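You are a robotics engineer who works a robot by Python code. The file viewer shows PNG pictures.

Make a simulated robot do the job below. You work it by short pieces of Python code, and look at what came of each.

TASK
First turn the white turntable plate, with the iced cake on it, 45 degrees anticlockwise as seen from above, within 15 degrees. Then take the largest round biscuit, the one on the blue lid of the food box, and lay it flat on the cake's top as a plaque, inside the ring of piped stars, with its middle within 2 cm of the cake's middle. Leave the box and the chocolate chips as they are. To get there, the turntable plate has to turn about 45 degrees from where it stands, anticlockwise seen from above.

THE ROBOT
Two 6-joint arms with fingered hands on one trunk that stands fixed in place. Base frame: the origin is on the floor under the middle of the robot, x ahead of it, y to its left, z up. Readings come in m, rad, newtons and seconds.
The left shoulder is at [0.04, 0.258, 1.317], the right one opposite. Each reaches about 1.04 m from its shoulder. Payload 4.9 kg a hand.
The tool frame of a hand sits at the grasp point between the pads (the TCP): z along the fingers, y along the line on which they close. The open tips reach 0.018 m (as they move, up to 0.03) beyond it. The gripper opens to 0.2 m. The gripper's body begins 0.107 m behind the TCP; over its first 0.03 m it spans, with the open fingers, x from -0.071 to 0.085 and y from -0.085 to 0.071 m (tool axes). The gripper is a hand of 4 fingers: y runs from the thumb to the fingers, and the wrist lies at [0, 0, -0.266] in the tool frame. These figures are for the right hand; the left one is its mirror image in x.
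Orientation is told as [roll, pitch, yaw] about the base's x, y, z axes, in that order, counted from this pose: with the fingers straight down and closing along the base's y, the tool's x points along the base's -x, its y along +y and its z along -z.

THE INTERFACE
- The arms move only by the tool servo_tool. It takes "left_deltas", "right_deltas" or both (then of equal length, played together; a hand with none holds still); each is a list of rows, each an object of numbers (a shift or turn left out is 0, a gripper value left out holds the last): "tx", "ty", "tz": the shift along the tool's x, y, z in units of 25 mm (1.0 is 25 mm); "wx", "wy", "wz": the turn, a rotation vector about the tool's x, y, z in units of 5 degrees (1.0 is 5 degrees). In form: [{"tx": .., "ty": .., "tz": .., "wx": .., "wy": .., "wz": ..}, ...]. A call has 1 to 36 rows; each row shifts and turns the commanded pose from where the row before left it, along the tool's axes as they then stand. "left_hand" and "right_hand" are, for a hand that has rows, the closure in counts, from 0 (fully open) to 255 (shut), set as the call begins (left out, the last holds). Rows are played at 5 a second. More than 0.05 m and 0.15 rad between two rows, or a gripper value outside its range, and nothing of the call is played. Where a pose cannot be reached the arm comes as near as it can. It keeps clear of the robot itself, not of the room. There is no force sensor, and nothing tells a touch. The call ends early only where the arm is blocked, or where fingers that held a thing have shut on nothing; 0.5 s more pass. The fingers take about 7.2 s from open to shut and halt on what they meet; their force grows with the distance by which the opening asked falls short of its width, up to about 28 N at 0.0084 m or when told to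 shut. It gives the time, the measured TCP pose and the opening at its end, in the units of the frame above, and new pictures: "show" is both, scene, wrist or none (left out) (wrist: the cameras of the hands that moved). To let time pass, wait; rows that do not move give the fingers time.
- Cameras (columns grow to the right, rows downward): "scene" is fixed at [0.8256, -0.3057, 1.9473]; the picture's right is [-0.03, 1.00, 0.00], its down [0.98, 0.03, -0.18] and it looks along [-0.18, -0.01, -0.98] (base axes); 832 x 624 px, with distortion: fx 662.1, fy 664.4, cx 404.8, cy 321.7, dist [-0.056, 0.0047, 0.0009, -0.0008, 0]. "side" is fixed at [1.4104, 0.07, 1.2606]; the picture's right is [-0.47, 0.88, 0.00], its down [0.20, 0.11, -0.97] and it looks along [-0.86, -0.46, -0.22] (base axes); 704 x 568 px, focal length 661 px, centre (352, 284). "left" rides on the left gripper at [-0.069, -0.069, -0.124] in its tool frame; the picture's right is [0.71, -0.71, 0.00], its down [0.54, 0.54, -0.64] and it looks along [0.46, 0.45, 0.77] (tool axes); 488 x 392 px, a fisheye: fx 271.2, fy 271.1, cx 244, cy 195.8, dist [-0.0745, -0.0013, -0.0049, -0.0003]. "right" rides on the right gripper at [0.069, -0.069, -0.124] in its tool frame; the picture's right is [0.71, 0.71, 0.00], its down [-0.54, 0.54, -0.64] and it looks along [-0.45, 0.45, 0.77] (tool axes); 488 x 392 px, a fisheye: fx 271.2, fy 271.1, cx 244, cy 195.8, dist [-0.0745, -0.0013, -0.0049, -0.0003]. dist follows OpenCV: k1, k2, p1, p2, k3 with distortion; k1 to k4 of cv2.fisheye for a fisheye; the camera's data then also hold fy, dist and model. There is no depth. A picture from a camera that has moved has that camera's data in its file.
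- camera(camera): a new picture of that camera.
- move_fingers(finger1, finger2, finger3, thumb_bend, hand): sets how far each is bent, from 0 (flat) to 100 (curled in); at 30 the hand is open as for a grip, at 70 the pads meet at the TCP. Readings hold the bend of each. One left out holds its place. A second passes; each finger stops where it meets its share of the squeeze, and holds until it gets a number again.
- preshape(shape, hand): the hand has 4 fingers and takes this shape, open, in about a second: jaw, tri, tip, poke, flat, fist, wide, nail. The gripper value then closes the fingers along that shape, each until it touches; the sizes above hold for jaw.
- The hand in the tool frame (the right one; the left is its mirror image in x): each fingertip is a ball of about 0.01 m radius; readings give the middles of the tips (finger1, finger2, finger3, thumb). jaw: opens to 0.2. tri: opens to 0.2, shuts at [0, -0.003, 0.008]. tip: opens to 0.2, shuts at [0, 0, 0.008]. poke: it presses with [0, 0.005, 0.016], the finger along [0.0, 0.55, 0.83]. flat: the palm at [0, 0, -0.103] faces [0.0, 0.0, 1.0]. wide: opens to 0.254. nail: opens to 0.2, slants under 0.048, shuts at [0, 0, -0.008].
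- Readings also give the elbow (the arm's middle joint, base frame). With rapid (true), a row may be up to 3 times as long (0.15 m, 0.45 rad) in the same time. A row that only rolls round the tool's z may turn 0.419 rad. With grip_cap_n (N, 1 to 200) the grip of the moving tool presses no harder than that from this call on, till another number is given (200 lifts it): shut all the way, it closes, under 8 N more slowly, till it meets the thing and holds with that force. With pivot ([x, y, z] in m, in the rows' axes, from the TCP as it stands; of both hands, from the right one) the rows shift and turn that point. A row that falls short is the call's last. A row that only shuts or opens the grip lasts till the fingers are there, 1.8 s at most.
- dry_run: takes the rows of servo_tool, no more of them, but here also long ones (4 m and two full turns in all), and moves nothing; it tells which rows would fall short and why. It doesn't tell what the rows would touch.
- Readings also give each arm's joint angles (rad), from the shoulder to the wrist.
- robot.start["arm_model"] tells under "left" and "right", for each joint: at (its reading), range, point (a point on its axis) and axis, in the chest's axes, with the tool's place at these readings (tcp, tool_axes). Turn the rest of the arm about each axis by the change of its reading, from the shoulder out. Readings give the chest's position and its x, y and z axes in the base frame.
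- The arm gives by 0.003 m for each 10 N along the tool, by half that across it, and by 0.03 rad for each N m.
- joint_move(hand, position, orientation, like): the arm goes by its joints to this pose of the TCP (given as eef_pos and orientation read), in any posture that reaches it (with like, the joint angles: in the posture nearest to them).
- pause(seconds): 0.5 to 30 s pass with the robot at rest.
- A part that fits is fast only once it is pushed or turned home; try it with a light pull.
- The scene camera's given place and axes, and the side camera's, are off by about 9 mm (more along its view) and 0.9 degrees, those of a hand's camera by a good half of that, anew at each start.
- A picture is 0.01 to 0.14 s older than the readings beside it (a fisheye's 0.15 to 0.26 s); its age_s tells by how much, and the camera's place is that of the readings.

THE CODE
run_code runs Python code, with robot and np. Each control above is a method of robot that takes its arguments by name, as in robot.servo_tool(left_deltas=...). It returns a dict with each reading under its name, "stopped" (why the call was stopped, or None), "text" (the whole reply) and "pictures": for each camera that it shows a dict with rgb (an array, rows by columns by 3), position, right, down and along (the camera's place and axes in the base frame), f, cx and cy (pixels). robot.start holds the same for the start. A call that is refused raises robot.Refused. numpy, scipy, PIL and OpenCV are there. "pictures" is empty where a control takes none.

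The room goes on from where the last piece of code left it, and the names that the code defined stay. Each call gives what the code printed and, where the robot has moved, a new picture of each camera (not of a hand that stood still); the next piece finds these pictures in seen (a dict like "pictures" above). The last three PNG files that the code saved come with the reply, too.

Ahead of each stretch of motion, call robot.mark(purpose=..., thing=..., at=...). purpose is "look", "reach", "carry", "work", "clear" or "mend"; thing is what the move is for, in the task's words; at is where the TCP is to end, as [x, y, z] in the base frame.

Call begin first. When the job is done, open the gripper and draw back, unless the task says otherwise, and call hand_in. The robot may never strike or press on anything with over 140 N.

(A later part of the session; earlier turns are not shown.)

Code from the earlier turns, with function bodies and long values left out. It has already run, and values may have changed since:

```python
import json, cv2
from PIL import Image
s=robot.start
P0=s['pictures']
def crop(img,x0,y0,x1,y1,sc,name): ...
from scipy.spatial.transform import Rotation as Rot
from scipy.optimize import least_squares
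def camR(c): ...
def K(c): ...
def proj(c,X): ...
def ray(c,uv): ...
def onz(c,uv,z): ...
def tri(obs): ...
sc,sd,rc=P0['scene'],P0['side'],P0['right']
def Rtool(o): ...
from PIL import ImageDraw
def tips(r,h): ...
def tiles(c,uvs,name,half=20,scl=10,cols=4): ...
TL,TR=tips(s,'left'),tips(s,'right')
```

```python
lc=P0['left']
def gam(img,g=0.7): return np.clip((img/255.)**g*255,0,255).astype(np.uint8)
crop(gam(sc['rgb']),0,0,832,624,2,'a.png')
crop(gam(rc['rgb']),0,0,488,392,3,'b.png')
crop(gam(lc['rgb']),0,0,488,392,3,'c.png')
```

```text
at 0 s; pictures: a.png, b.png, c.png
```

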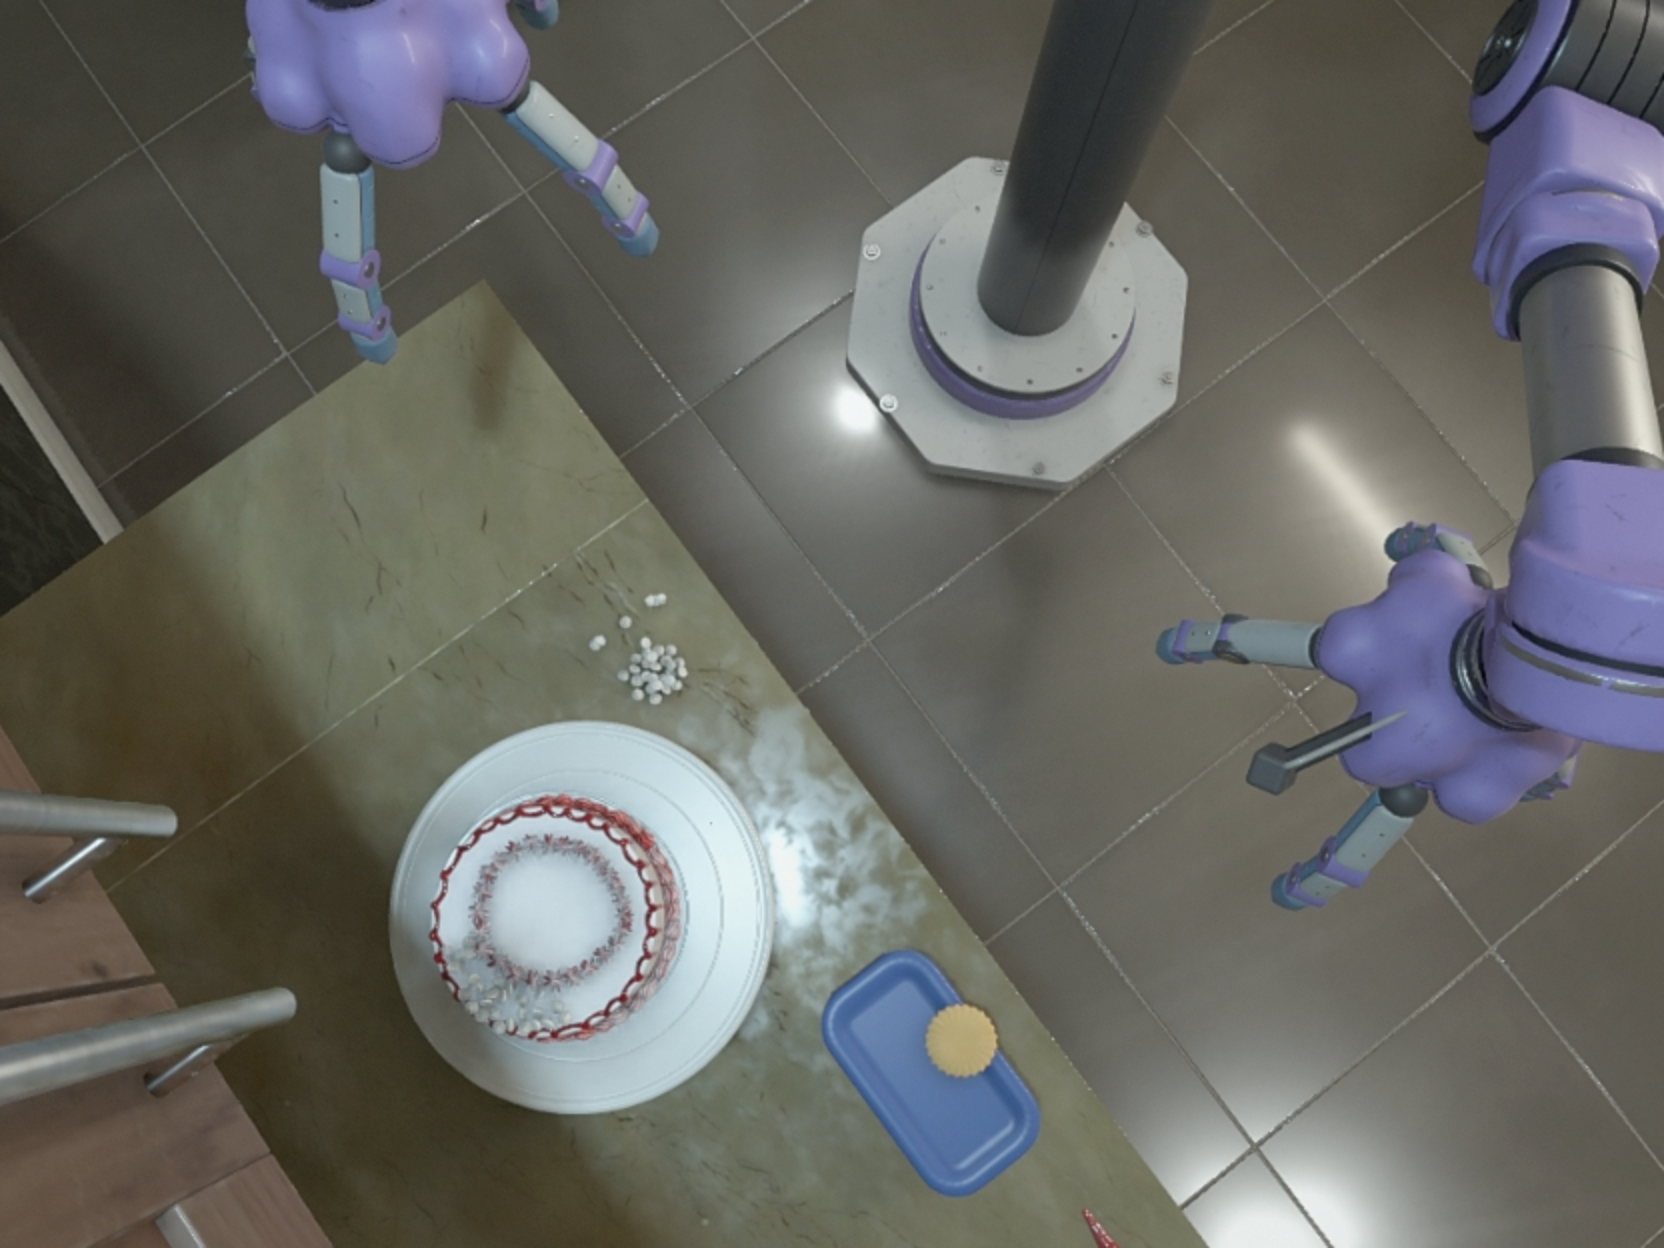

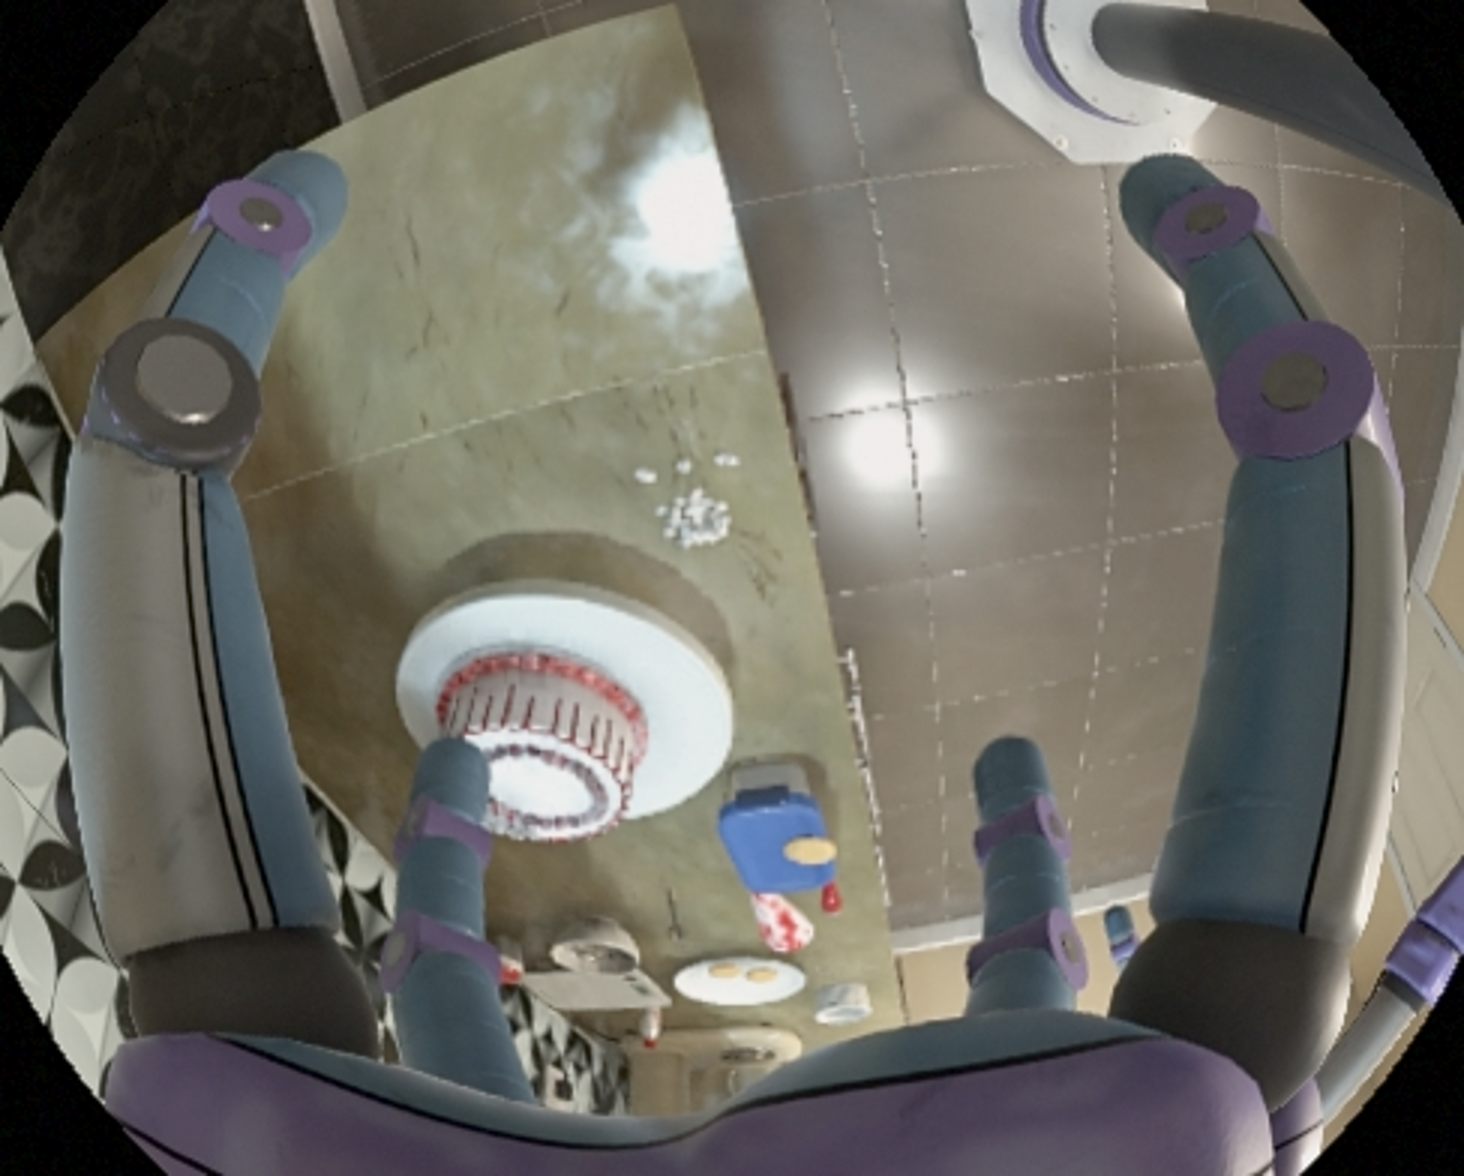

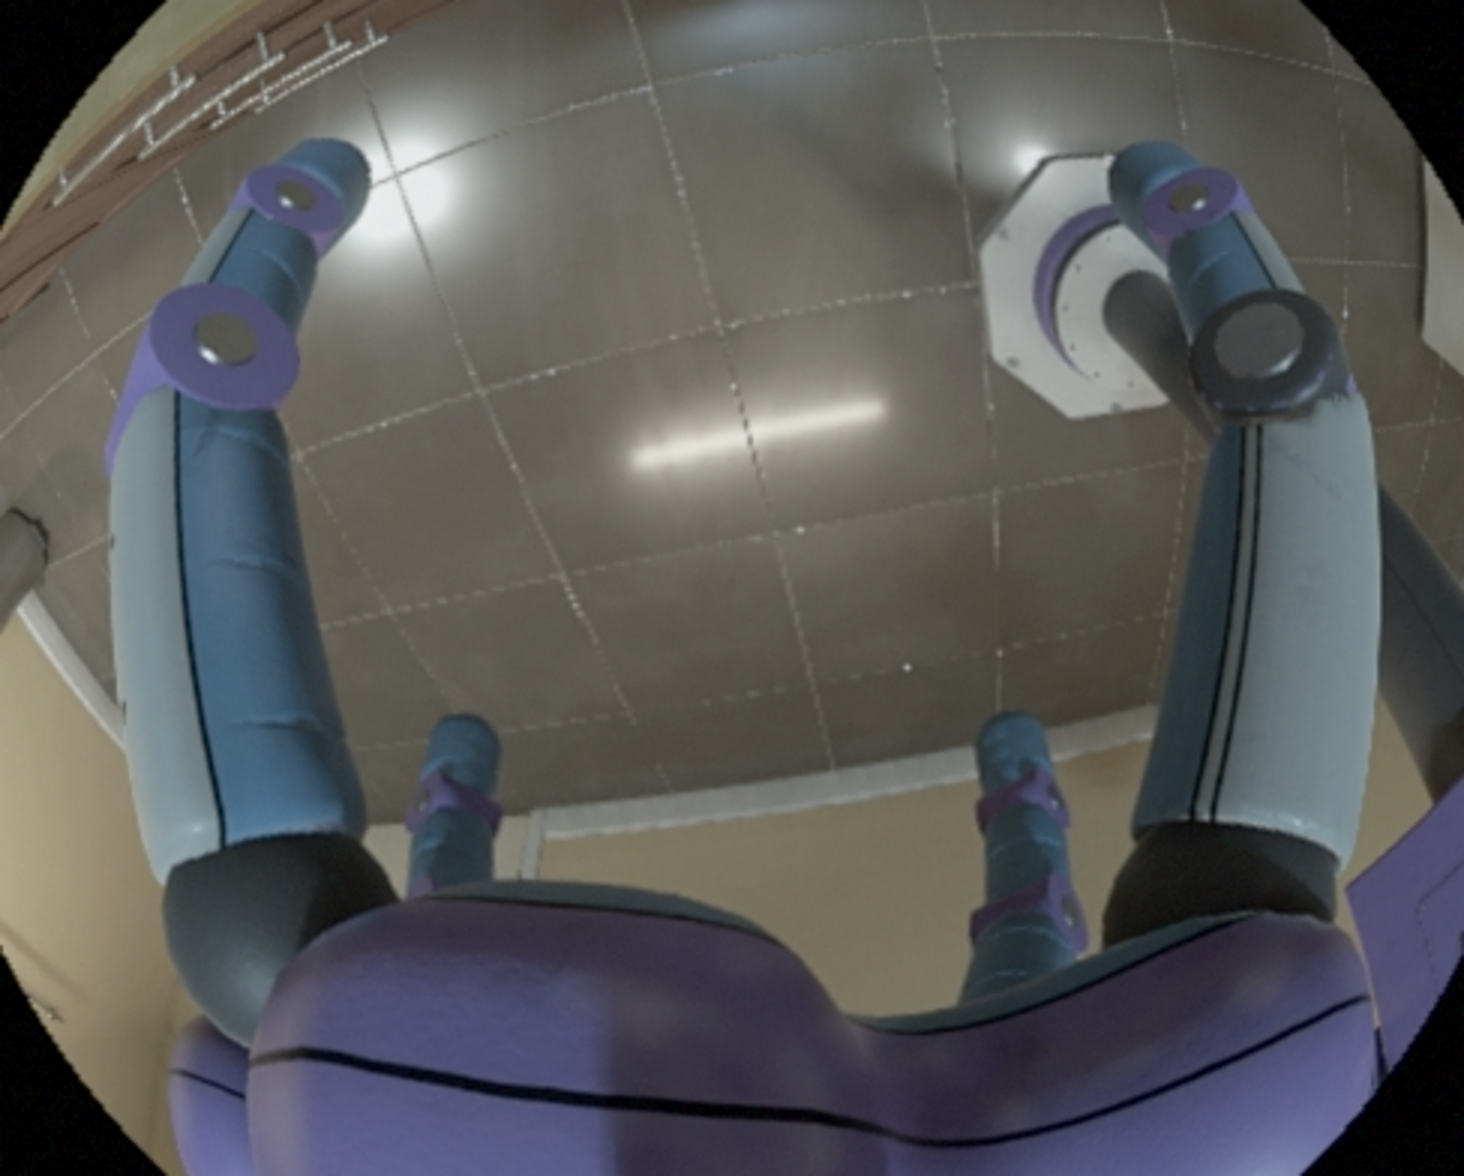

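```python
def px(p,k): return (p[0]/k-.5,p[1]/k-.5)
def adj(c,p):
    c2=dict(c); R=camR(c); U,_,Vt=np.linalg.svd(R); R=U@Vt
    R2=Rot.from_rotvec(p[3:]).as_matrix()@R
    c2['position']=c['position']+R.T@p[:3]; c2['right'],c2['down'],c2['along']=R2
    return c2
grid=[]
for (i,j),p in {(0,0):(525,193),(1,0):(692,408),(2,0):(868,640),(3,0):(1057,888),(4,0):(1254,1147),(0,1):(752,38),(2,1):(1108,465),(3,1):(1295,699),(4,1):(1492,949),(2,2):(1326,298),(0,-1):(287,354),(-1,-1):(143,147)}.items(): grid.append(('scene',sc,i,j,px(p,2)))
for (i,j),p in {(2,0):(868,180),(3,0):(906,403),(4,0):(927,577),(3,1):(1114,370),(4,1):(1110,542)}.items(): grid.append(('right',rc,i,j,px(p,3)))
for (i,j),p in {(4,0):(396,176),(3,0):(650,89),(2,0):(934,38),(1,0):(1170,40),(4,1):(481,391),(3,1):(720,327),(2,1):(973,286),(4,2):(564,574),(3,2):(779,534),(2,2):(995,491),(5,1):(300,456)}.items(): grid.append(('left',lc,i,j,px(p,3)))
known=[('side',sd,TL[0],(577.6,242.4),1.5),('side',sd,TL[2],(692.6,217.9),1.5),('side',sd,TL[3],(539.4,217.5),1.5),('side',sd,TR[1],(364.3,129.7),1),('side',sd,TR[0],(369,129.3),1),('side',sd,TR[2],(262.9,131.1),1),('side',sd,TR[3],(281,130.5),1),
('scene',sc,TL[0],(645,445),1.5),('scene',sc,TL[3],(586.5,323),1.5),('scene',sc,TL[2],(700.7,272.3),1.5),('scene',sc,TR[0],(269.7,5.3),1.5),('scene',sc,TR[1],(319.7,119),1.5),('scene',sc,TR[2],(188.7,172),1.5),
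('right',rc,TR[3],px((300,197),3),2),('right',rc,TR[0],px((1168,202),3),2),('right',rc,TR[1],px((1011,772),3),2),('right',rc,TR[2],px((452,773),3),2),
('left',lc,TL[0],px((322,186),3),2),('left',lc,TL[1],px((464,749),3),2),('left',lc,TL[2],px((1012,747),3),2),('left',lc,TL[3],px((1157,189),3),2)]
common={'bisc':[('scene',sc,(480.3,519.9)),('side',sd,(335,466.5)),('right',rc,(110+801/5-.5,130+766/5-.5))],
'chip':[('scene',sc,px((655.5,600),2)),('side',sd,(20+864/3-.5,290+251/3-.5)),('right',rc,(110+661/5-.5,130+117/5-.5))],
'chip2':[('scene',sc,px((626,622),2)),('right',rc,(110+590/5-.5,130+127/5-.5))],
'chip3':[('scene',sc,px((598,643),2)),('right',rc,(110+526/5-.5,130+142/5-.5))],
'corner':[('scene',sc,px((485,279),2)),('side',sd,(20+887/3-.5,290+84/3-.5)),('right',rc,px((675,3),3))],
'seam':[('scene',sc,px((651,500),2)),('side',sd,(20+934/3-.5,290+206/3-.5)),('right',rc,px((767,350),3))]}
names=['scene','side','right','left']
def BA(verbose=True):
    cn=list(common)
    x0=np.r_[np.zeros(24),[-.2,-.7,0.65,0.42,0.42],np.concatenate([tri([(c,uv) for _,c,uv in common[k]])[0] for k in cn])]
    def res(x,pr=False):
        p={n:x[6*i:6*i+6] for i,n in enumerate(names)}; r=[]
        for n in names:
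            f=1 if n in('scene','side') else .6
            r+=list(p[n][:3]/(np.array([.006,.006,.01])*f))+list(p[n][3:]/(.01*f))
        gx,gy,a,l1,l2=x[24:29]
        for n,c,i,j,uv in grid:
            X=[gx+i*l1*np.cos(a)-j*l2*np.sin(a),gy+i*l1*np.sin(a)+j*l2*np.cos(a),0]
            e=proj(adj(c,p[n]),X)[0]-uv; r+=list(e/.7)
            if pr and abs(e).max()>1: print('grid',n,i,j,e.round(1))
        for n,c,X,uv,sg in known:
            e=proj(adj(c,p[n]),X)[0]-uv; r+=list(e/sg)
            if pr: print('known',n,e.round(1))
        for k,name in enumerate(cn):
            X=x[29+3*k:32+3*k]
            for n,c,uv in common[name]:
                e=proj(adj(c,p[n]),X)[0]-uv; r+=list(e/.7)
                if pr: print(name,X.round(4),n,e.round(1))
        return np.array(r)
    o=least_squares(res,x0,loss='soft_l1',f_scale=2)
    if verbose: res(o.x,True); print(o.x[:24].reshape(4,6).round(4),o.x[24:29])
    cov=np.linalg.inv(o.jac.T@o.jac); print('sd',np.sqrt(np.diag(cov))[29:35].round(4))
    return {n:o.x[6*i:6*i+6] for i,n in enumerate(names)}
CAL=BA()
```

```text
grid scene 2 1 [-1.6 -0.2]
grid left 3 0 [ 0.2 -1.1]
grid left 2 1 [ 1.2 -1.1]
grid left 3 2 [-1.   0.1]
known side [0.4 0.7]
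known side [-0.1 -0.5]
known side [ 0.3 -0.3]
known side [-0.8 -0. ]
known side [-0.1  0.2]
known side [ 0.7 -0. ]
known side [0.5 0.5]
known scene [-0.2  0.3]
known scene [0.9 0.6]
known scene [0.1 0.9]
known scene [-0.5  0.1]
known scene [-1.8 -1. ]
known scene [ 0.2 -1.6]
known right [-1.1  1.1]
known right [0.7 0.9]
known right [-1.1 -1.2]
known right [ 0.6 -1.9]
known left [-1.4  1.3]
known left [ 0.6 -1.4]
known left [-0.1 -0.8]
known left [0.2 0.6]
bisc [ 0.9504 -0.1972  0.9709] scene [-0.  -0.1]
bisc [ 0.9504 -0.1972  0.9709] side [-0.1  0.1]
bisc [ 0.9504 -0.1972  0.9709] right [0.2 0.2]
chip [ 0.6212 -0.4324  0.9054] scene [0.4 0.2]
chip [ 0.6212 -0.4324  0.9054] side [-0.2 -0.3]
chip [ 0.6212 -0.4324  0.9054] right [-0.1 -0.5]
chip2 [ 0.6388 -0.4564  0.9045] scene [-0.1  0. ]
chip2 [ 0.6388 -0.4564  0.9045] right [ 0.1 -0. ]
chip3 [ 0.6561 -0.4782  0.9047] scene [-0.1  0. ]
chip3 [ 0.6561 -0.4782  0.9047] right [ 0.2 -0. ]
corner [ 0.3456 -0.5866  0.9003] scene [0.4 0.1]
corner [ 0.3456 -0.5866  0.9003] side [-0.2 -0.1]
corner [ 0.3456 -0.5866  0.9003] right [-0.2 -0.3]
seam [ 0.5372 -0.4404  0.9004] scene [-0.3  0.1]
seam [ 0.5372 -0.4404  0.9004] side [0.1 0. ]
seam [ 0.5372 -0.4404  0.9004] right [0.2 0. ]
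[[ 0.0035  0.0042  0.003   0.0111  0.0013 -0.018 ]
 [-0.0009  0.0024  0.0083  0.0027  0.0018 -0.0098]
 [-0.0006 -0.0011  0.0023  0.0034 -0.0069 -0.0028]
 [-0.0018  0.0042 -0.0037  0.0042 -0.0047 -0.0033]] [-0.22117728 -0.77782865  0.65411802  0.45246245  0.45286825]
sd [0.0014 0.0011 0.0015 0.0013 0.0011 0.0015]
at 0 s; pictures: none, as the robot has not moved
```

```python
def C(pics,n): return adj(pics[n],CAL[n])
SC,SD,RC=C(P0,'scene'),C(P0,'side'),C(P0,'right')
def circ(cx,cy,z,r,n=180,tilt=(0,0)):
    t=np.linspace(0,2*np.pi,n); P=np.c_[r*np.cos(t),r*np.sin(t),0*t]
    return Rot.from_rotvec([tilt[0],tilt[1],0]).apply(P)+[cx,cy,z]
def dcurve(uv,Q):
    uv=np.array(uv,float); A=Q[:-1];B=Q[1:]; out=[]
    for p in uv:
        t=np.clip(((p-A)*(B-A)).sum(1)/((B-A)**2).sum(1),0,1); out.append(np.linalg.norm(A+t[:,None]*(B-A)-p,axis=1).min())
    return np.array(out)
def cp(pts,x0,y0,k): return [(x0+u/k-.5,y0+v/k-.5) for u,v in pts]
def overlay(c,curves,box,k,name,pts=None,g=0.8):
    x0,y0,x1,y1=box
    im=Image.fromarray(gam(c['rgb'],g)).crop(box).resize(((x1-x0)*k,(y1-y0)*k),Image.BICUBIC); d=ImageDraw.Draw(im)
    cols=['red','lime','yellow','cyan','magenta','orange','white']
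    for i,Q in enumerate(curves):
        q=(proj(c,Q)-[x0,y0]+.5)*k
        for u,v in q: d.ellipse([u-1,v-1,u+1,v+1],fill=cols[i%7])
    if pts is not None:
        for u,v in (proj(c,pts)-[x0,y0]+.5)*k:
            d.line([u-7,v,u+7,v],fill='red');d.line([u,v-7,u,v+7],fill='red')
    im.save(name)
pl_sc=cp([(75,620),(560,102),(1033,580),(550,1085),(200,265),(850,200),(900,930),(200,930)],180,340,5)
pl_sd=cp([(52,335),(100,275),(170,230),(650,171),(740,197),(803,265),(750,346),(600,412),(400,447),(200,430),(100,392)],20,290,3)
pl_rc=cp([(112,490),(200,362),(340,338),(500,372),(620,450),(670,555),(620,665),(520,713)],110,130,5)
f=lambda x: np.r_[dcurve(pl_sc,proj(SC,circ(*x))),dcurve(pl_sd,proj(SD,circ(*x))),dcurve(pl_rc,proj(RC,circ(*x)))]
o=least_squares(f,[.86,-.47,.96,.14]);print(o.x,o.fun.round(1)); PL=o.x
ck_sc=cp([(178,600),(210,480),(290,375),(400,318),(560,335),(660,405),(725,510),(738,630),(700,745),(620,835),(490,890),(240,790)],180,340,5)
ck_sd=cp([(185,145),(235,168),(322,177),(415,173),(505,155),(570,132),(605,103),(570,74),(290,84)],20,290,3)
f=lambda x: np.r_[dcurve(ck_sc,proj(SC,circ(*x))),dcurve(ck_sd,proj(SD,circ(*x)))]
o=least_squares(f,[.86,-.48,1.03,.08]);print(o.x,o.fun.round(1)); CK=o.x
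cur=[circ(*PL),circ(PL[0],PL[1],PL[2]-.015,PL[3]),circ(*CK),circ(CK[0],CK[1],CK[2],.045),circ(PL[0],PL[1],.9,.095),circ(CK[0],CK[1],PL[2],.088)]
overlay(SC,cur,(180,340,400,570),5,'a.png');overlay(SD,cur,(20,290,310,490),5,'b.png');overlay(RC,cur,(120,170,260,300),8,'c.png')
```

```text
[ 0.86422562 -0.47140483  0.96887147  0.14006285] [0.3 0.5 1.1 0.4 0.7 0.9 0.1 0.2 0.2 0.1 1.8 1.1 0.1 0.7 1.9 2.7 2.7 1.1
 3.4 0.1 0.7 0.1 0.4 0.5 0.8 0.2 0.9]
[ 0.86712499 -0.48620361  1.03559014  0.07643827] [0.3 0.6 0.2 0.9 0.6 1.1 0.4 0.  0.  0.1 0.1 0.2 0.9 0.4 0.3 0.1 0.4 0.3
 1.5 0.3 1.1]
at 0 s; pictures: a.png, b.png, c.png
```

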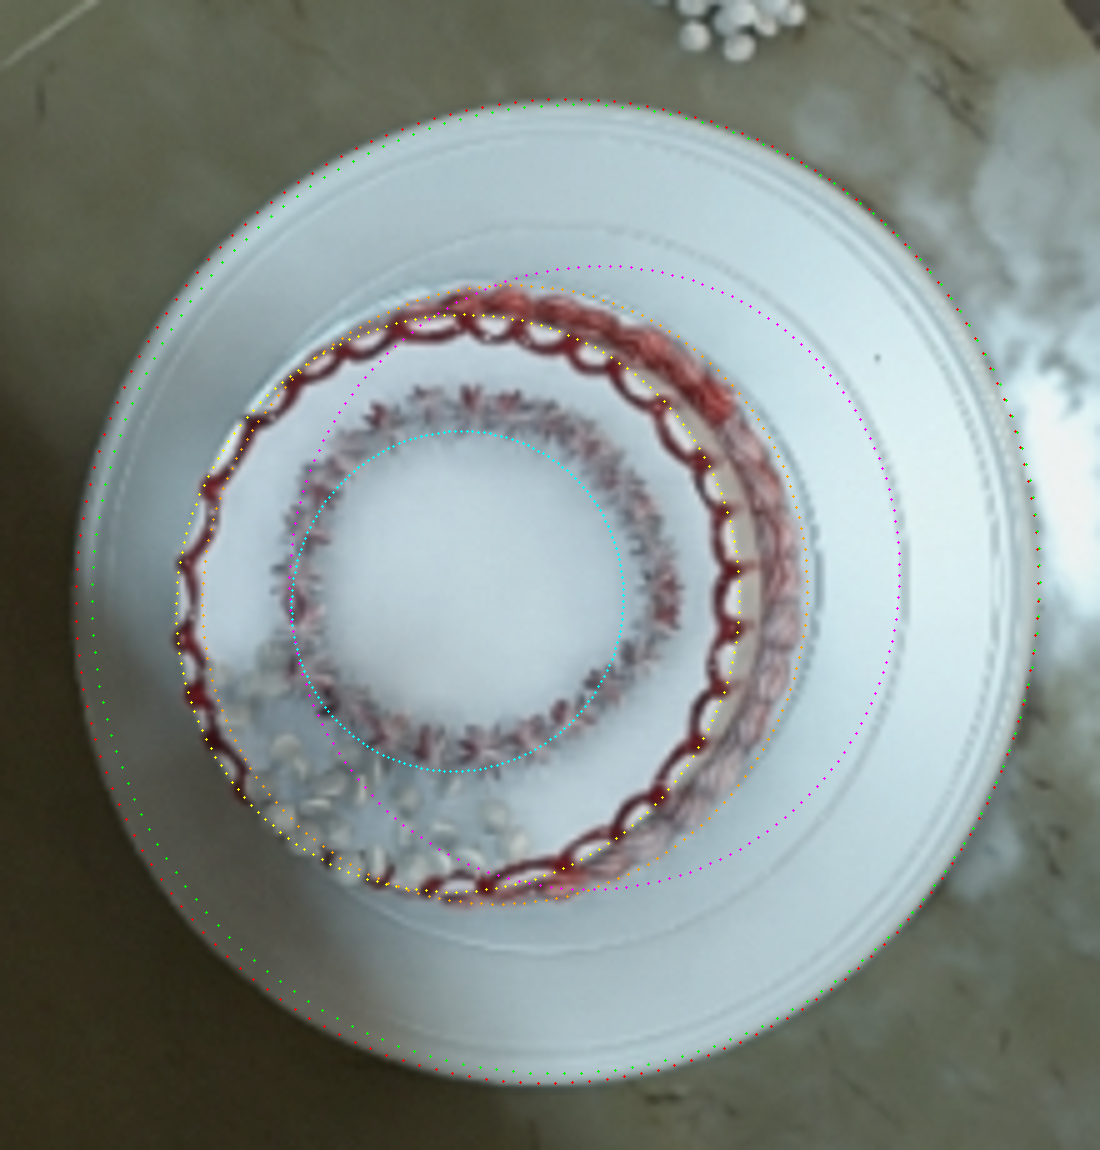

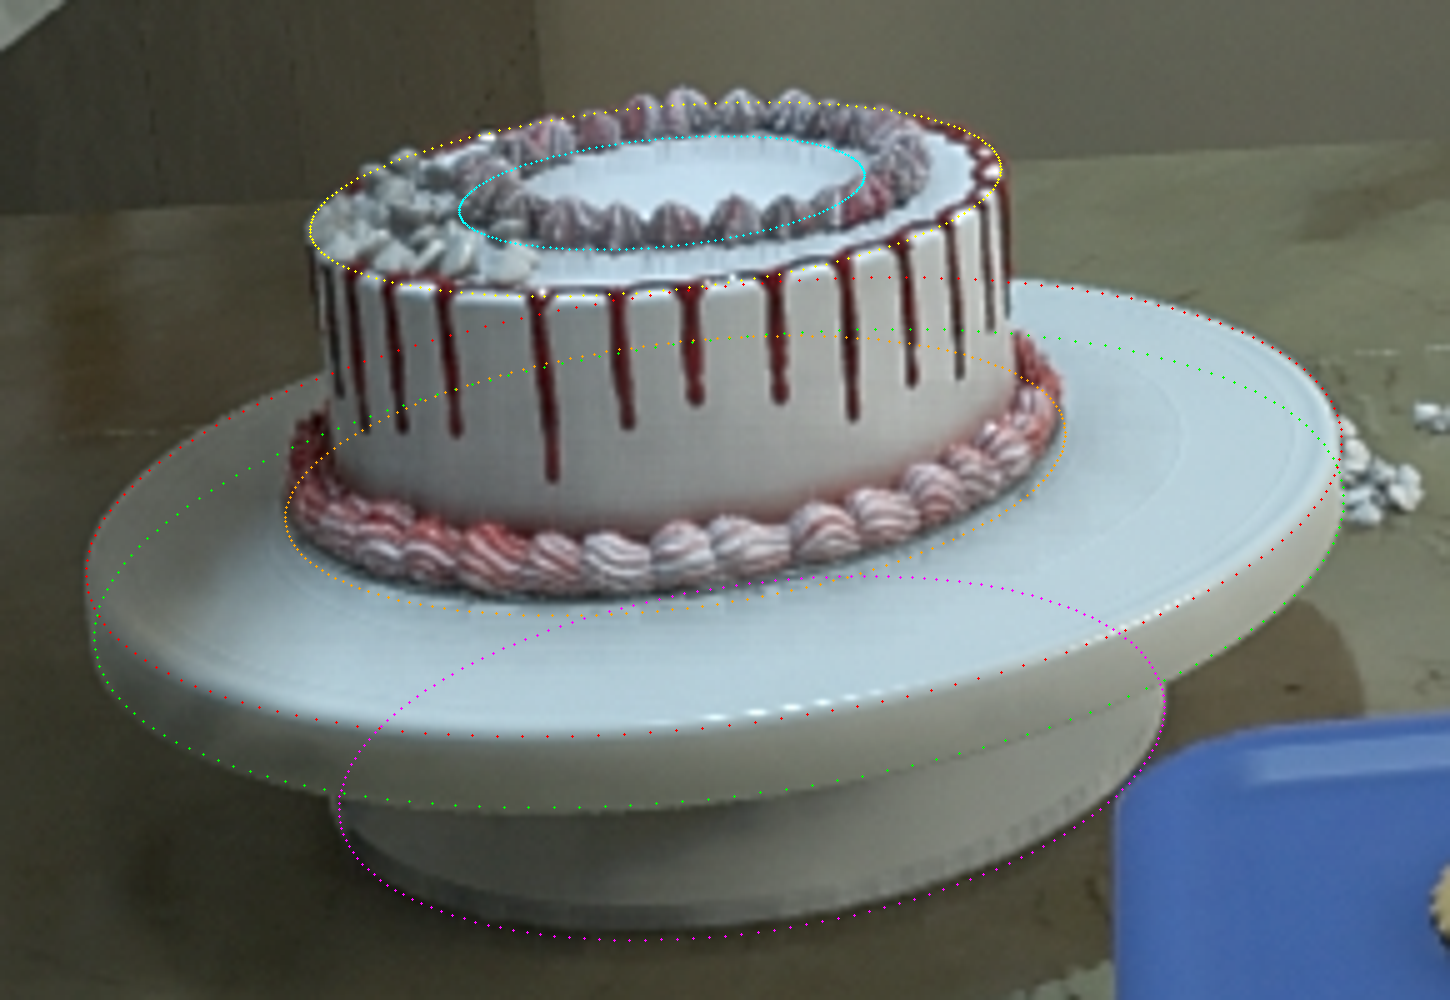

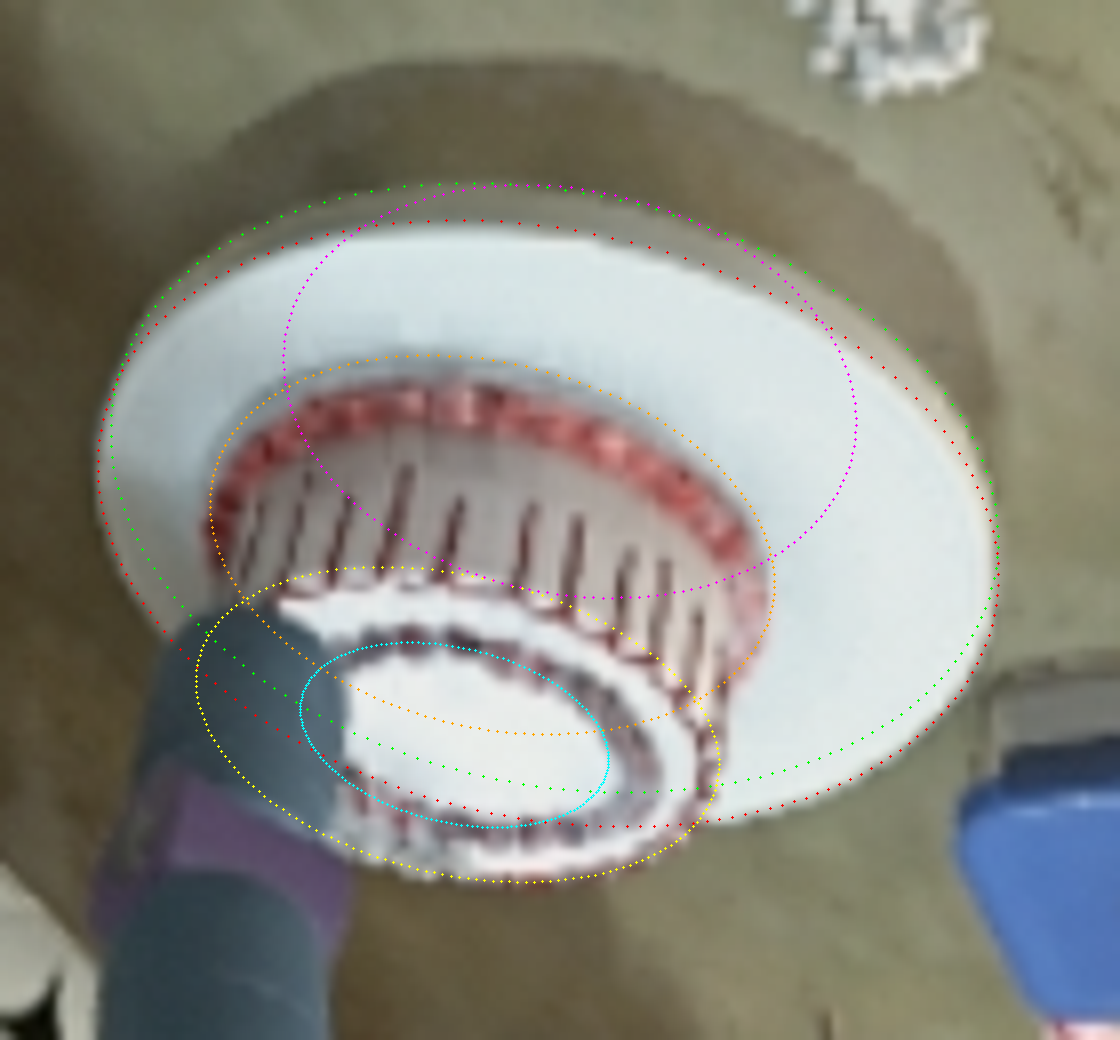

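```python
b_sc=cp([(455,260),(515,281),(544,350),(520,415),(455,443),(392,416),(364,352),(391,286)],390,450,5)
b_sd=cp([(263,510),(290,435),(385,362),(515,322),(640,313),(770,342),(835,405),(838,470),(790,530),(675,592),(530,620),(380,608),(310,578)],280,420,10)
f=lambda x: np.r_[dcurve(b_sc,proj(SC,circ(*x[:4],tilt=x[4:]))),dcurve(b_sd,proj(SD,circ(*x[:4],tilt=x[4:])))]
o=least_squares(f,[.95,-.197,.971,.026,0.05,0.05]);print(o.x,o.fun.round(1)); BI=o.x
def rrect(cx,cy,z,a,L,W,r,n=25):
    P=[]
    for k,(sx,sy) in enumerate([(1,1),(-1,1),(-1,-1),(1,-1)]):
        t=np.linspace(k*np.pi/2,(k+1)*np.pi/2,n); P+=list(np.c_[sx*(L/2-r)+r*np.cos(t),sy*(W/2-r)+r*np.sin(t),0*t])
    P.append(P[0]); P=np.array(P)
    Q=[]
    for A,B in zip(P[:-1],P[1:]):
        m=max(1,int(np.linalg.norm(B-A)/.002)); Q+=[A+(B-A)*i/m for i in range(m)]
    Q.append(Q[0])
    return Rot.from_rotvec([0,0,a]).apply(np.array(Q))+[cx,cy,z]
l_sc=cp([(310,125),(375,150),(440,235),(570,405),(640,505),(648,560),(615,620),(490,727),(435,742),(375,712),(250,545),(125,380),(105,310),(125,255)],390,450,5)
l_sd=cp([(670,490),(700,455),(780,437),(900,426),(960,440),(982,470),(1025,590),(1046,670),(1020,725),(950,745),(780,757),(700,740),(672,700),(670,600)],20,290,3)
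f=lambda x: np.r_[dcurve(l_sc,proj(SC,rrect(*x))),dcurve(l_sd,proj(SD,rrect(*x)))]
o=least_squares(f,[.975,-.22,.965,.62,.16,.1,.025]);print(o.x,o.fun.round(1)); LID=o.x
nb=Rot.from_rotvec([*BI[4:],0]).apply([0,0,1])
print('normal',nb,np.degrees(np.arccos(nb[2])))
cur=[circ(*BI[:4],tilt=BI[4:]),circ(*BI[:4],tilt=BI[4:])-nb*.005,rrect(*LID),rrect(LID[0],LID[1],LID[2]-.003,LID[3],LID[4]-.04,LID[5]-.04,.005)]
overlay(SC,cur,(400,465,530,605),8,'a.png');overlay(SD,cur,(230,420,390,568),8,'b.png');overlay(RC,cur,(230,245,295,305),16,'c.png')
AM=s['arm_model']['right']; CH=np.array([0,0,1.317])
def FK(q,full=False):
    pts=np.array(AM['point'],float); ax=np.array(AM['axis'],float); p=np.array(AM['tcp'],float); R=np.array(AM['tool_axes'],float).T
    for i in range(7):
        if i==2: continue
        Q=Rot.from_rotvec(ax[i]/np.linalg.norm(ax[i])*(q[i]-AM['at'][i])).as_matrix(); c=pts[i].copy()
        pts[i+1:]=(pts[i+1:]-c)@Q.T+c; ax[i+1:]=ax[i+1:]@Q.T; p=Q@(p-c)+c; R=Q@R
    return (p+CH,R,pts+CH) if full else (p+CH,R)
idx=[0,1,3,4,5,6]; rg=np.array(AM['range'])[idx]
def IK(p,R,q0):
    def mk(x): q=np.zeros(7);q[idx]=x;return q
    def f(x):
        a,B=FK(mk(x)); return np.r_[a-p,.2*Rot.from_matrix(B@R.T).as_rotvec()]
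    o=least_squares(f,np.clip(np.array(q0)[idx],rg[:,0]+1e-4,rg[:,1]-1e-4),bounds=(rg[:,0],rg[:,1])); return mk(o.x),np.linalg.norm(o.fun)
def Rt(az,tilt,roll=0,spin=0):
    # az: heading of fingers; tilt: from straight down; roll: lean about the heading; spin about tool z
    return (Rot.from_euler('z',az,degrees=True)*Rot.from_euler('x',roll,degrees=True)*Rot.from_euler('y',-tilt,degrees=True)).as_matrix()@np.diag([-1.,1,-1])@Rot.from_euler('z',spin,degrees=True).as_matrix()
q=AM['at']
for nm,pt,R in [('plate0',[PL[0]+.115*np.cos(2.44),PL[1]+.115*np.sin(2.44),.975],Rt(-21,30)),('plate1',[PL[0]-.115,PL[1]-.01,.975],Rt(-21,30))]+[(f'bisc {a} {t}',[.95,-.197,.973],Rt(a,t)) for a in(10,0,-10,-20,-30) for t in (42,38,35,33)]+[('cake',[.875,-.478,1.048],Rt(-15,33))]:
    q2,e=IK(np.array(pt)-R[:,2]*.017,R,q); print(nm,q2.round(2),round(e,4))
    if e<1e-3:q=q2
```

```text
[ 0.95024354 -0.19731884  0.97170392  0.02551813  0.07416213  0.0676112 ] [0.  0.6 0.  0.  0.1 0.  0.  0.1 0.  0.2 0.1 0.  0.1 0.  0.4 0.  0.  0.
 0.1 0.  0.1]
[ 0.97275011 -0.21874281  0.96432578  0.65439882  0.17268856  0.09723614
  0.03030934] [0.8 0.7 0.8 0.3 0.6 1.  2.3 0.9 0.2 0.2 0.1 0.6 0.6 1.8 0.1 0.7 0.8 1.7
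 1.5 0.1 0.9 0.6 2.4 1.5 0.3 0.  0.1 0.3]
normal [ 0.06749777 -0.07403771  0.99496858] 5.749966485883669
plate0 [-0.83  2.57  0.    1.67 -1.2  -0.04  2.53] 0.0887
plate1 [-0.85  2.57  0.    1.59 -1.18  0.17  2.4 ] 0.0378
bisc 10 42 [-0.96  2.57  0.    1.58 -1.3  -0.73  2.53] 0.2557
bisc 10 38 [-0.95  2.57  0.    1.58 -1.35 -0.7   2.58] 0.2599
bisc 10 35 [-0.94  2.57  0.    1.57 -1.39 -0.69  2.62] 0.2634
bisc 10 33 [-0.94  2.57  0.    1.57 -1.42 -0.68  2.65] 0.2658
bisc 0 42 [-0.94  2.57  0.    1.61 -1.24 -0.69  2.55] 0.2639
bisc 0 38 [-0.93  2.57  0.    1.6  -1.29 -0.67  2.62] 0.2675
bisc 0 35 [-0.93  2.57  0.    1.6  -1.34 -0.65  2.67] 0.2704
bisc 0 33 [-0.93  2.57  0.    1.6  -1.37 -0.64  2.7 ] 0.2725
bisc -10 42 [-0.92  2.57  0.    1.64 -1.18 -0.65  2.59] 0.2741
bisc -10 38 [-0.92  2.57  0.    1.63 -1.24 -0.63  2.66] 0.2768
bisc -10 35 [-0.92  2.57  0.    1.62 -1.29 -0.62  2.72] 0.2791
bisc -10 33 [-0.91  2.57  0.    1.62 -1.33 -0.61  2.77] 0.2807
bisc -20 42 [-0.91  2.57  0.    1.66 -1.12 -0.62  2.63] 0.2859
bisc -20 38 [-0.9   2.57  0.    1.65 -1.19 -0.59  2.72] 0.2876
bisc -20 35 [-0.9   2.57  0.    1.64 -1.25 -0.58  2.79] 0.2892
bisc -20 33 [-0.9   2.57  0.    1.64 -1.29 -0.57  2.84] 0.2903
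bisc -30 42 [-0.89  2.57  0.    1.68 -1.07 -0.58  2.69] 0.2989
bisc -30 38 [-0.89  2.57  0.    1.67 -1.15 -0.56  2.79] 0.2996
bisc -30 35 [-0.89  2.57  0.    1.66 -1.21 -0.54  2.87] 0.3003
bisc -30 33 [-0.89  2.57  0.    1.65 -1.26 -0.54  2.93] 0.3009
cake [-0.89  2.57  0.    1.41 -1.74 -0.14  3.  ] 0.093
at 0 s; pictures: a.png, b.png, c.png
```

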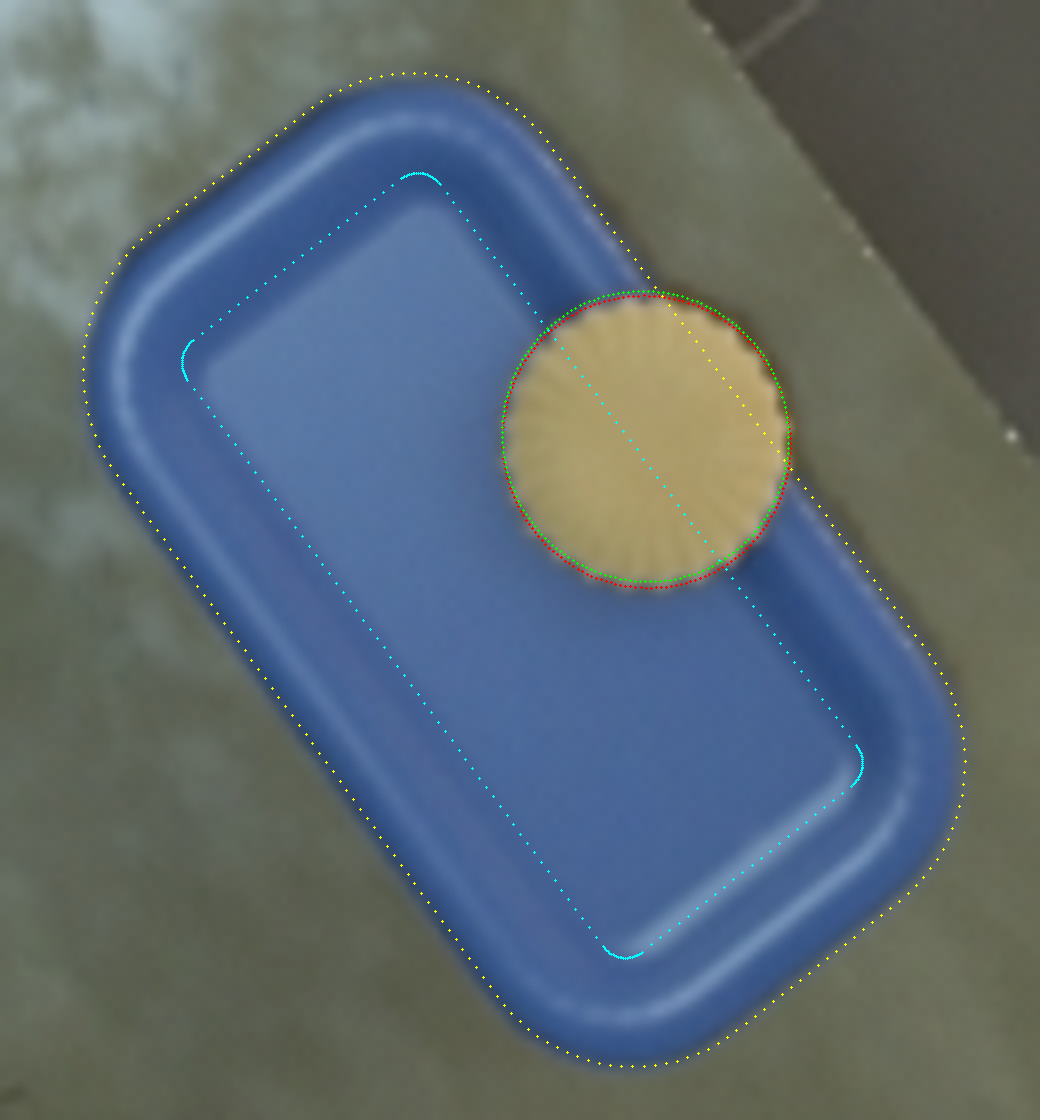

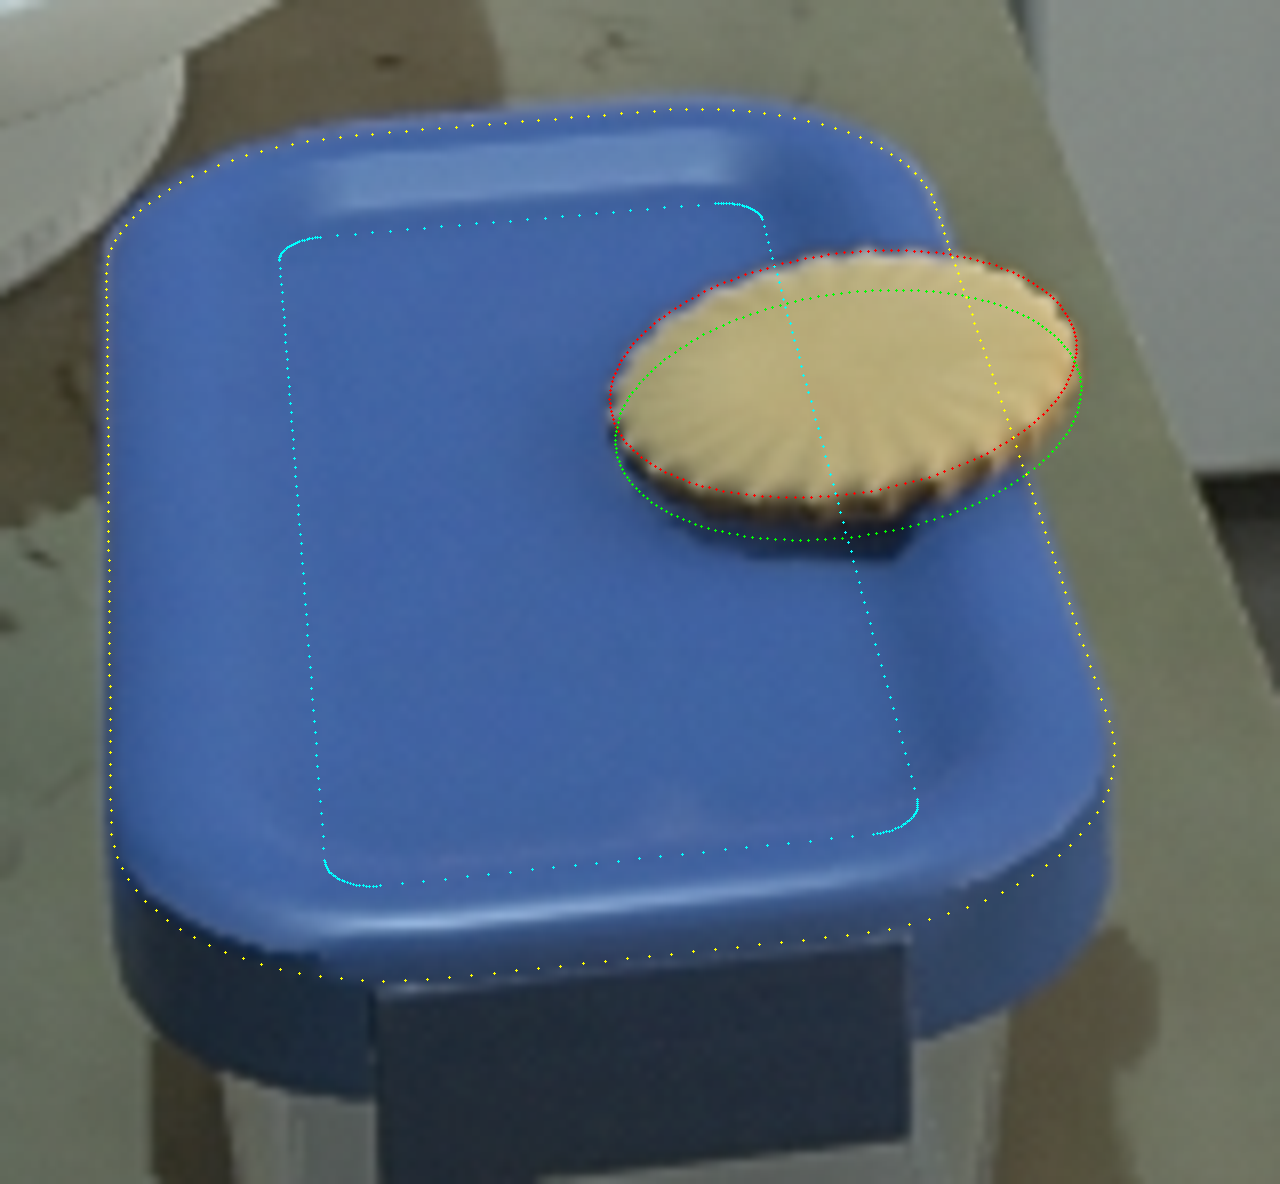

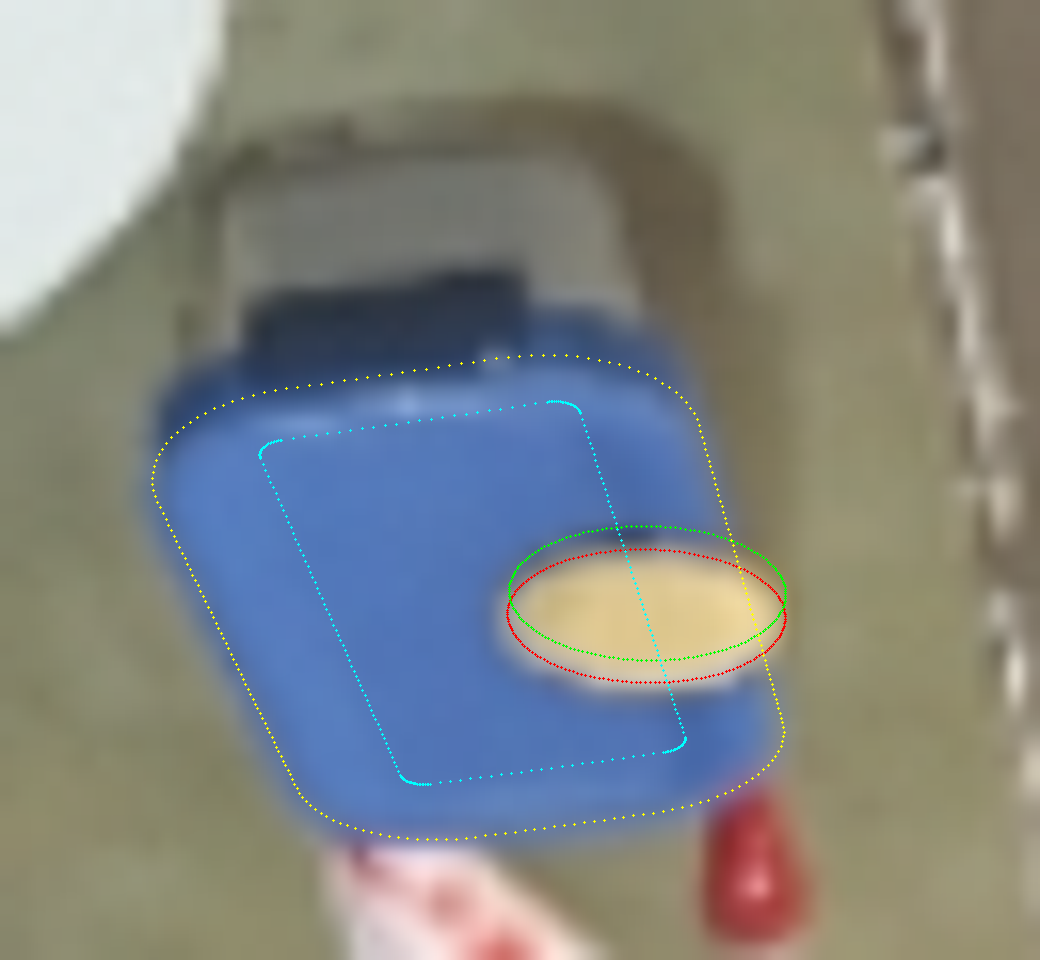

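```python
rng=np.random.default_rng(0)
def allIK(p,R,n=25):
    sol=[];best=(9,None)
    for k in range(n):
        q0=np.zeros(7);q0[idx]=rng.uniform(rg[:,0],rg[:,1])
        if k%2==0: q0[[0,1,3]]=[1.2,.2,.8]
        q,e=IK(p,R,q0)
        if e<best[0]: best=(e,q)
        if e<3e-4 and not any(np.abs(q-a).max()<.03 for a in sol): sol.append(q)
    return sol,best
import time;t0=time.time()
for nm,pt,R in [('start',np.array(s['right_eef_pos'])-[0,0,.017],Rt(-21,0)),('plate0',[PL[0]+.115*np.cos(2.44),PL[1]+.115*np.sin(2.44),.975],Rt(-21,30)),('plate1',[PL[0]-.115,PL[1]-.01,.975],Rt(-21,30))]+[(f'bisc {a} {t}',[.95,-.197,.973],Rt(a,t)) for a in(0,-20) for t in (42,36)]+[('cake',[.875,-.478,1.048],Rt(-15,33))]:
    sol,best=allIK(np.array(pt)-R[:,2]*.017,R,14); print(nm,round(best[0],4),best[1].round(2))
    for q in sol: print('    ',q.round(2),'elbow',FK(q,True)[2][3].round(2))
print(time.time()-t0)
```

```text
start 0.0 [ 0.11  2.17  0.    1.83  2.76 -1.85 -0.4 ]
     [ 0.11  2.17  0.    1.83 -1.55  1.85  1.57] elbow [ 0.05 -0.57  1.53]
     [ 0.11  2.17  0.    1.83  2.76 -1.85 -0.4 ] elbow [ 0.05 -0.57  1.53]
plate0 0.0 [0.65 0.2  0.   1.46 2.51 1.96 1.22]
     [ 0.65  0.2   0.    1.46  0.66 -1.96 -0.64] elbow [ 0.29 -0.33  1.04]
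     [0.65 0.2  0.   1.46 2.51 1.96 1.22] elbow [ 0.29 -0.33  1.04]
plate1 0.0 [ 0.59  0.41  0.    1.49  0.85 -1.93 -0.66]
     [ 0.59  0.41  0.    1.49  0.85 -1.93 -0.66] elbow [ 0.26 -0.41  1.05]
     [0.59 0.41 0.   1.49 2.74 1.93 1.23] elbow [ 0.26 -0.41  1.05]
bisc 0 42 0.0 [ 0.97 -0.09  0.    0.8   0.24 -1.23 -1.16]
     [ 0.97 -0.09  0.    0.8   0.24 -1.23 -1.16] elbow [ 0.37 -0.22  1.13]
     [ 0.97 -0.09  0.    0.8   2.7   1.23  1.31] elbow [ 0.37 -0.22  1.13]
bisc 0 36 0.0 [ 1.1  -0.09  0.    0.61  0.27 -1.28 -1.14]
     [ 1.1  -0.09  0.    0.61  0.27 -1.28 -1.14] elbow [ 0.39 -0.23  1.18]
     [ 1.1  -0.09  0.    0.61  2.7   1.28  1.29] elbow [ 0.39 -0.23  1.18]
bisc -20 42 0.0 [ 1.07 -0.18  0.    0.61  2.34  1.23  1.8 ]
     [ 1.07 -0.18  0.    0.61 -0.12 -1.23 -0.66] elbow [ 0.38 -0.19  1.17]
     [ 1.07 -0.18  0.    0.61  2.34  1.23  1.8 ] elbow [ 0.38 -0.19  1.17]
bisc -20 36 0.0 [ 1.25 -0.16  0.    0.32 -0.05 -1.21 -0.65]
     [ 1.25 -0.16  0.    0.32  2.43  1.21  1.83] elbow [ 0.4  -0.2   1.23]
     [ 1.25 -0.16  0.    0.32 -0.05 -1.21 -0.65] elbow [ 0.4  -0.2   1.23]
cake 0.0 [1.   0.29 0.   0.99 2.75 1.71 1.13]
     [1.   0.29 0.   0.99 2.75 1.71 1.13] elbow [ 0.36 -0.37  1.15]
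     [ 1.    0.29  0.    0.99  0.65 -1.71 -0.97] elbow [ 0.36 -0.37  1.15]
2.1835737228393555
at 0 s; pictures: none, as the robot has not moved
```

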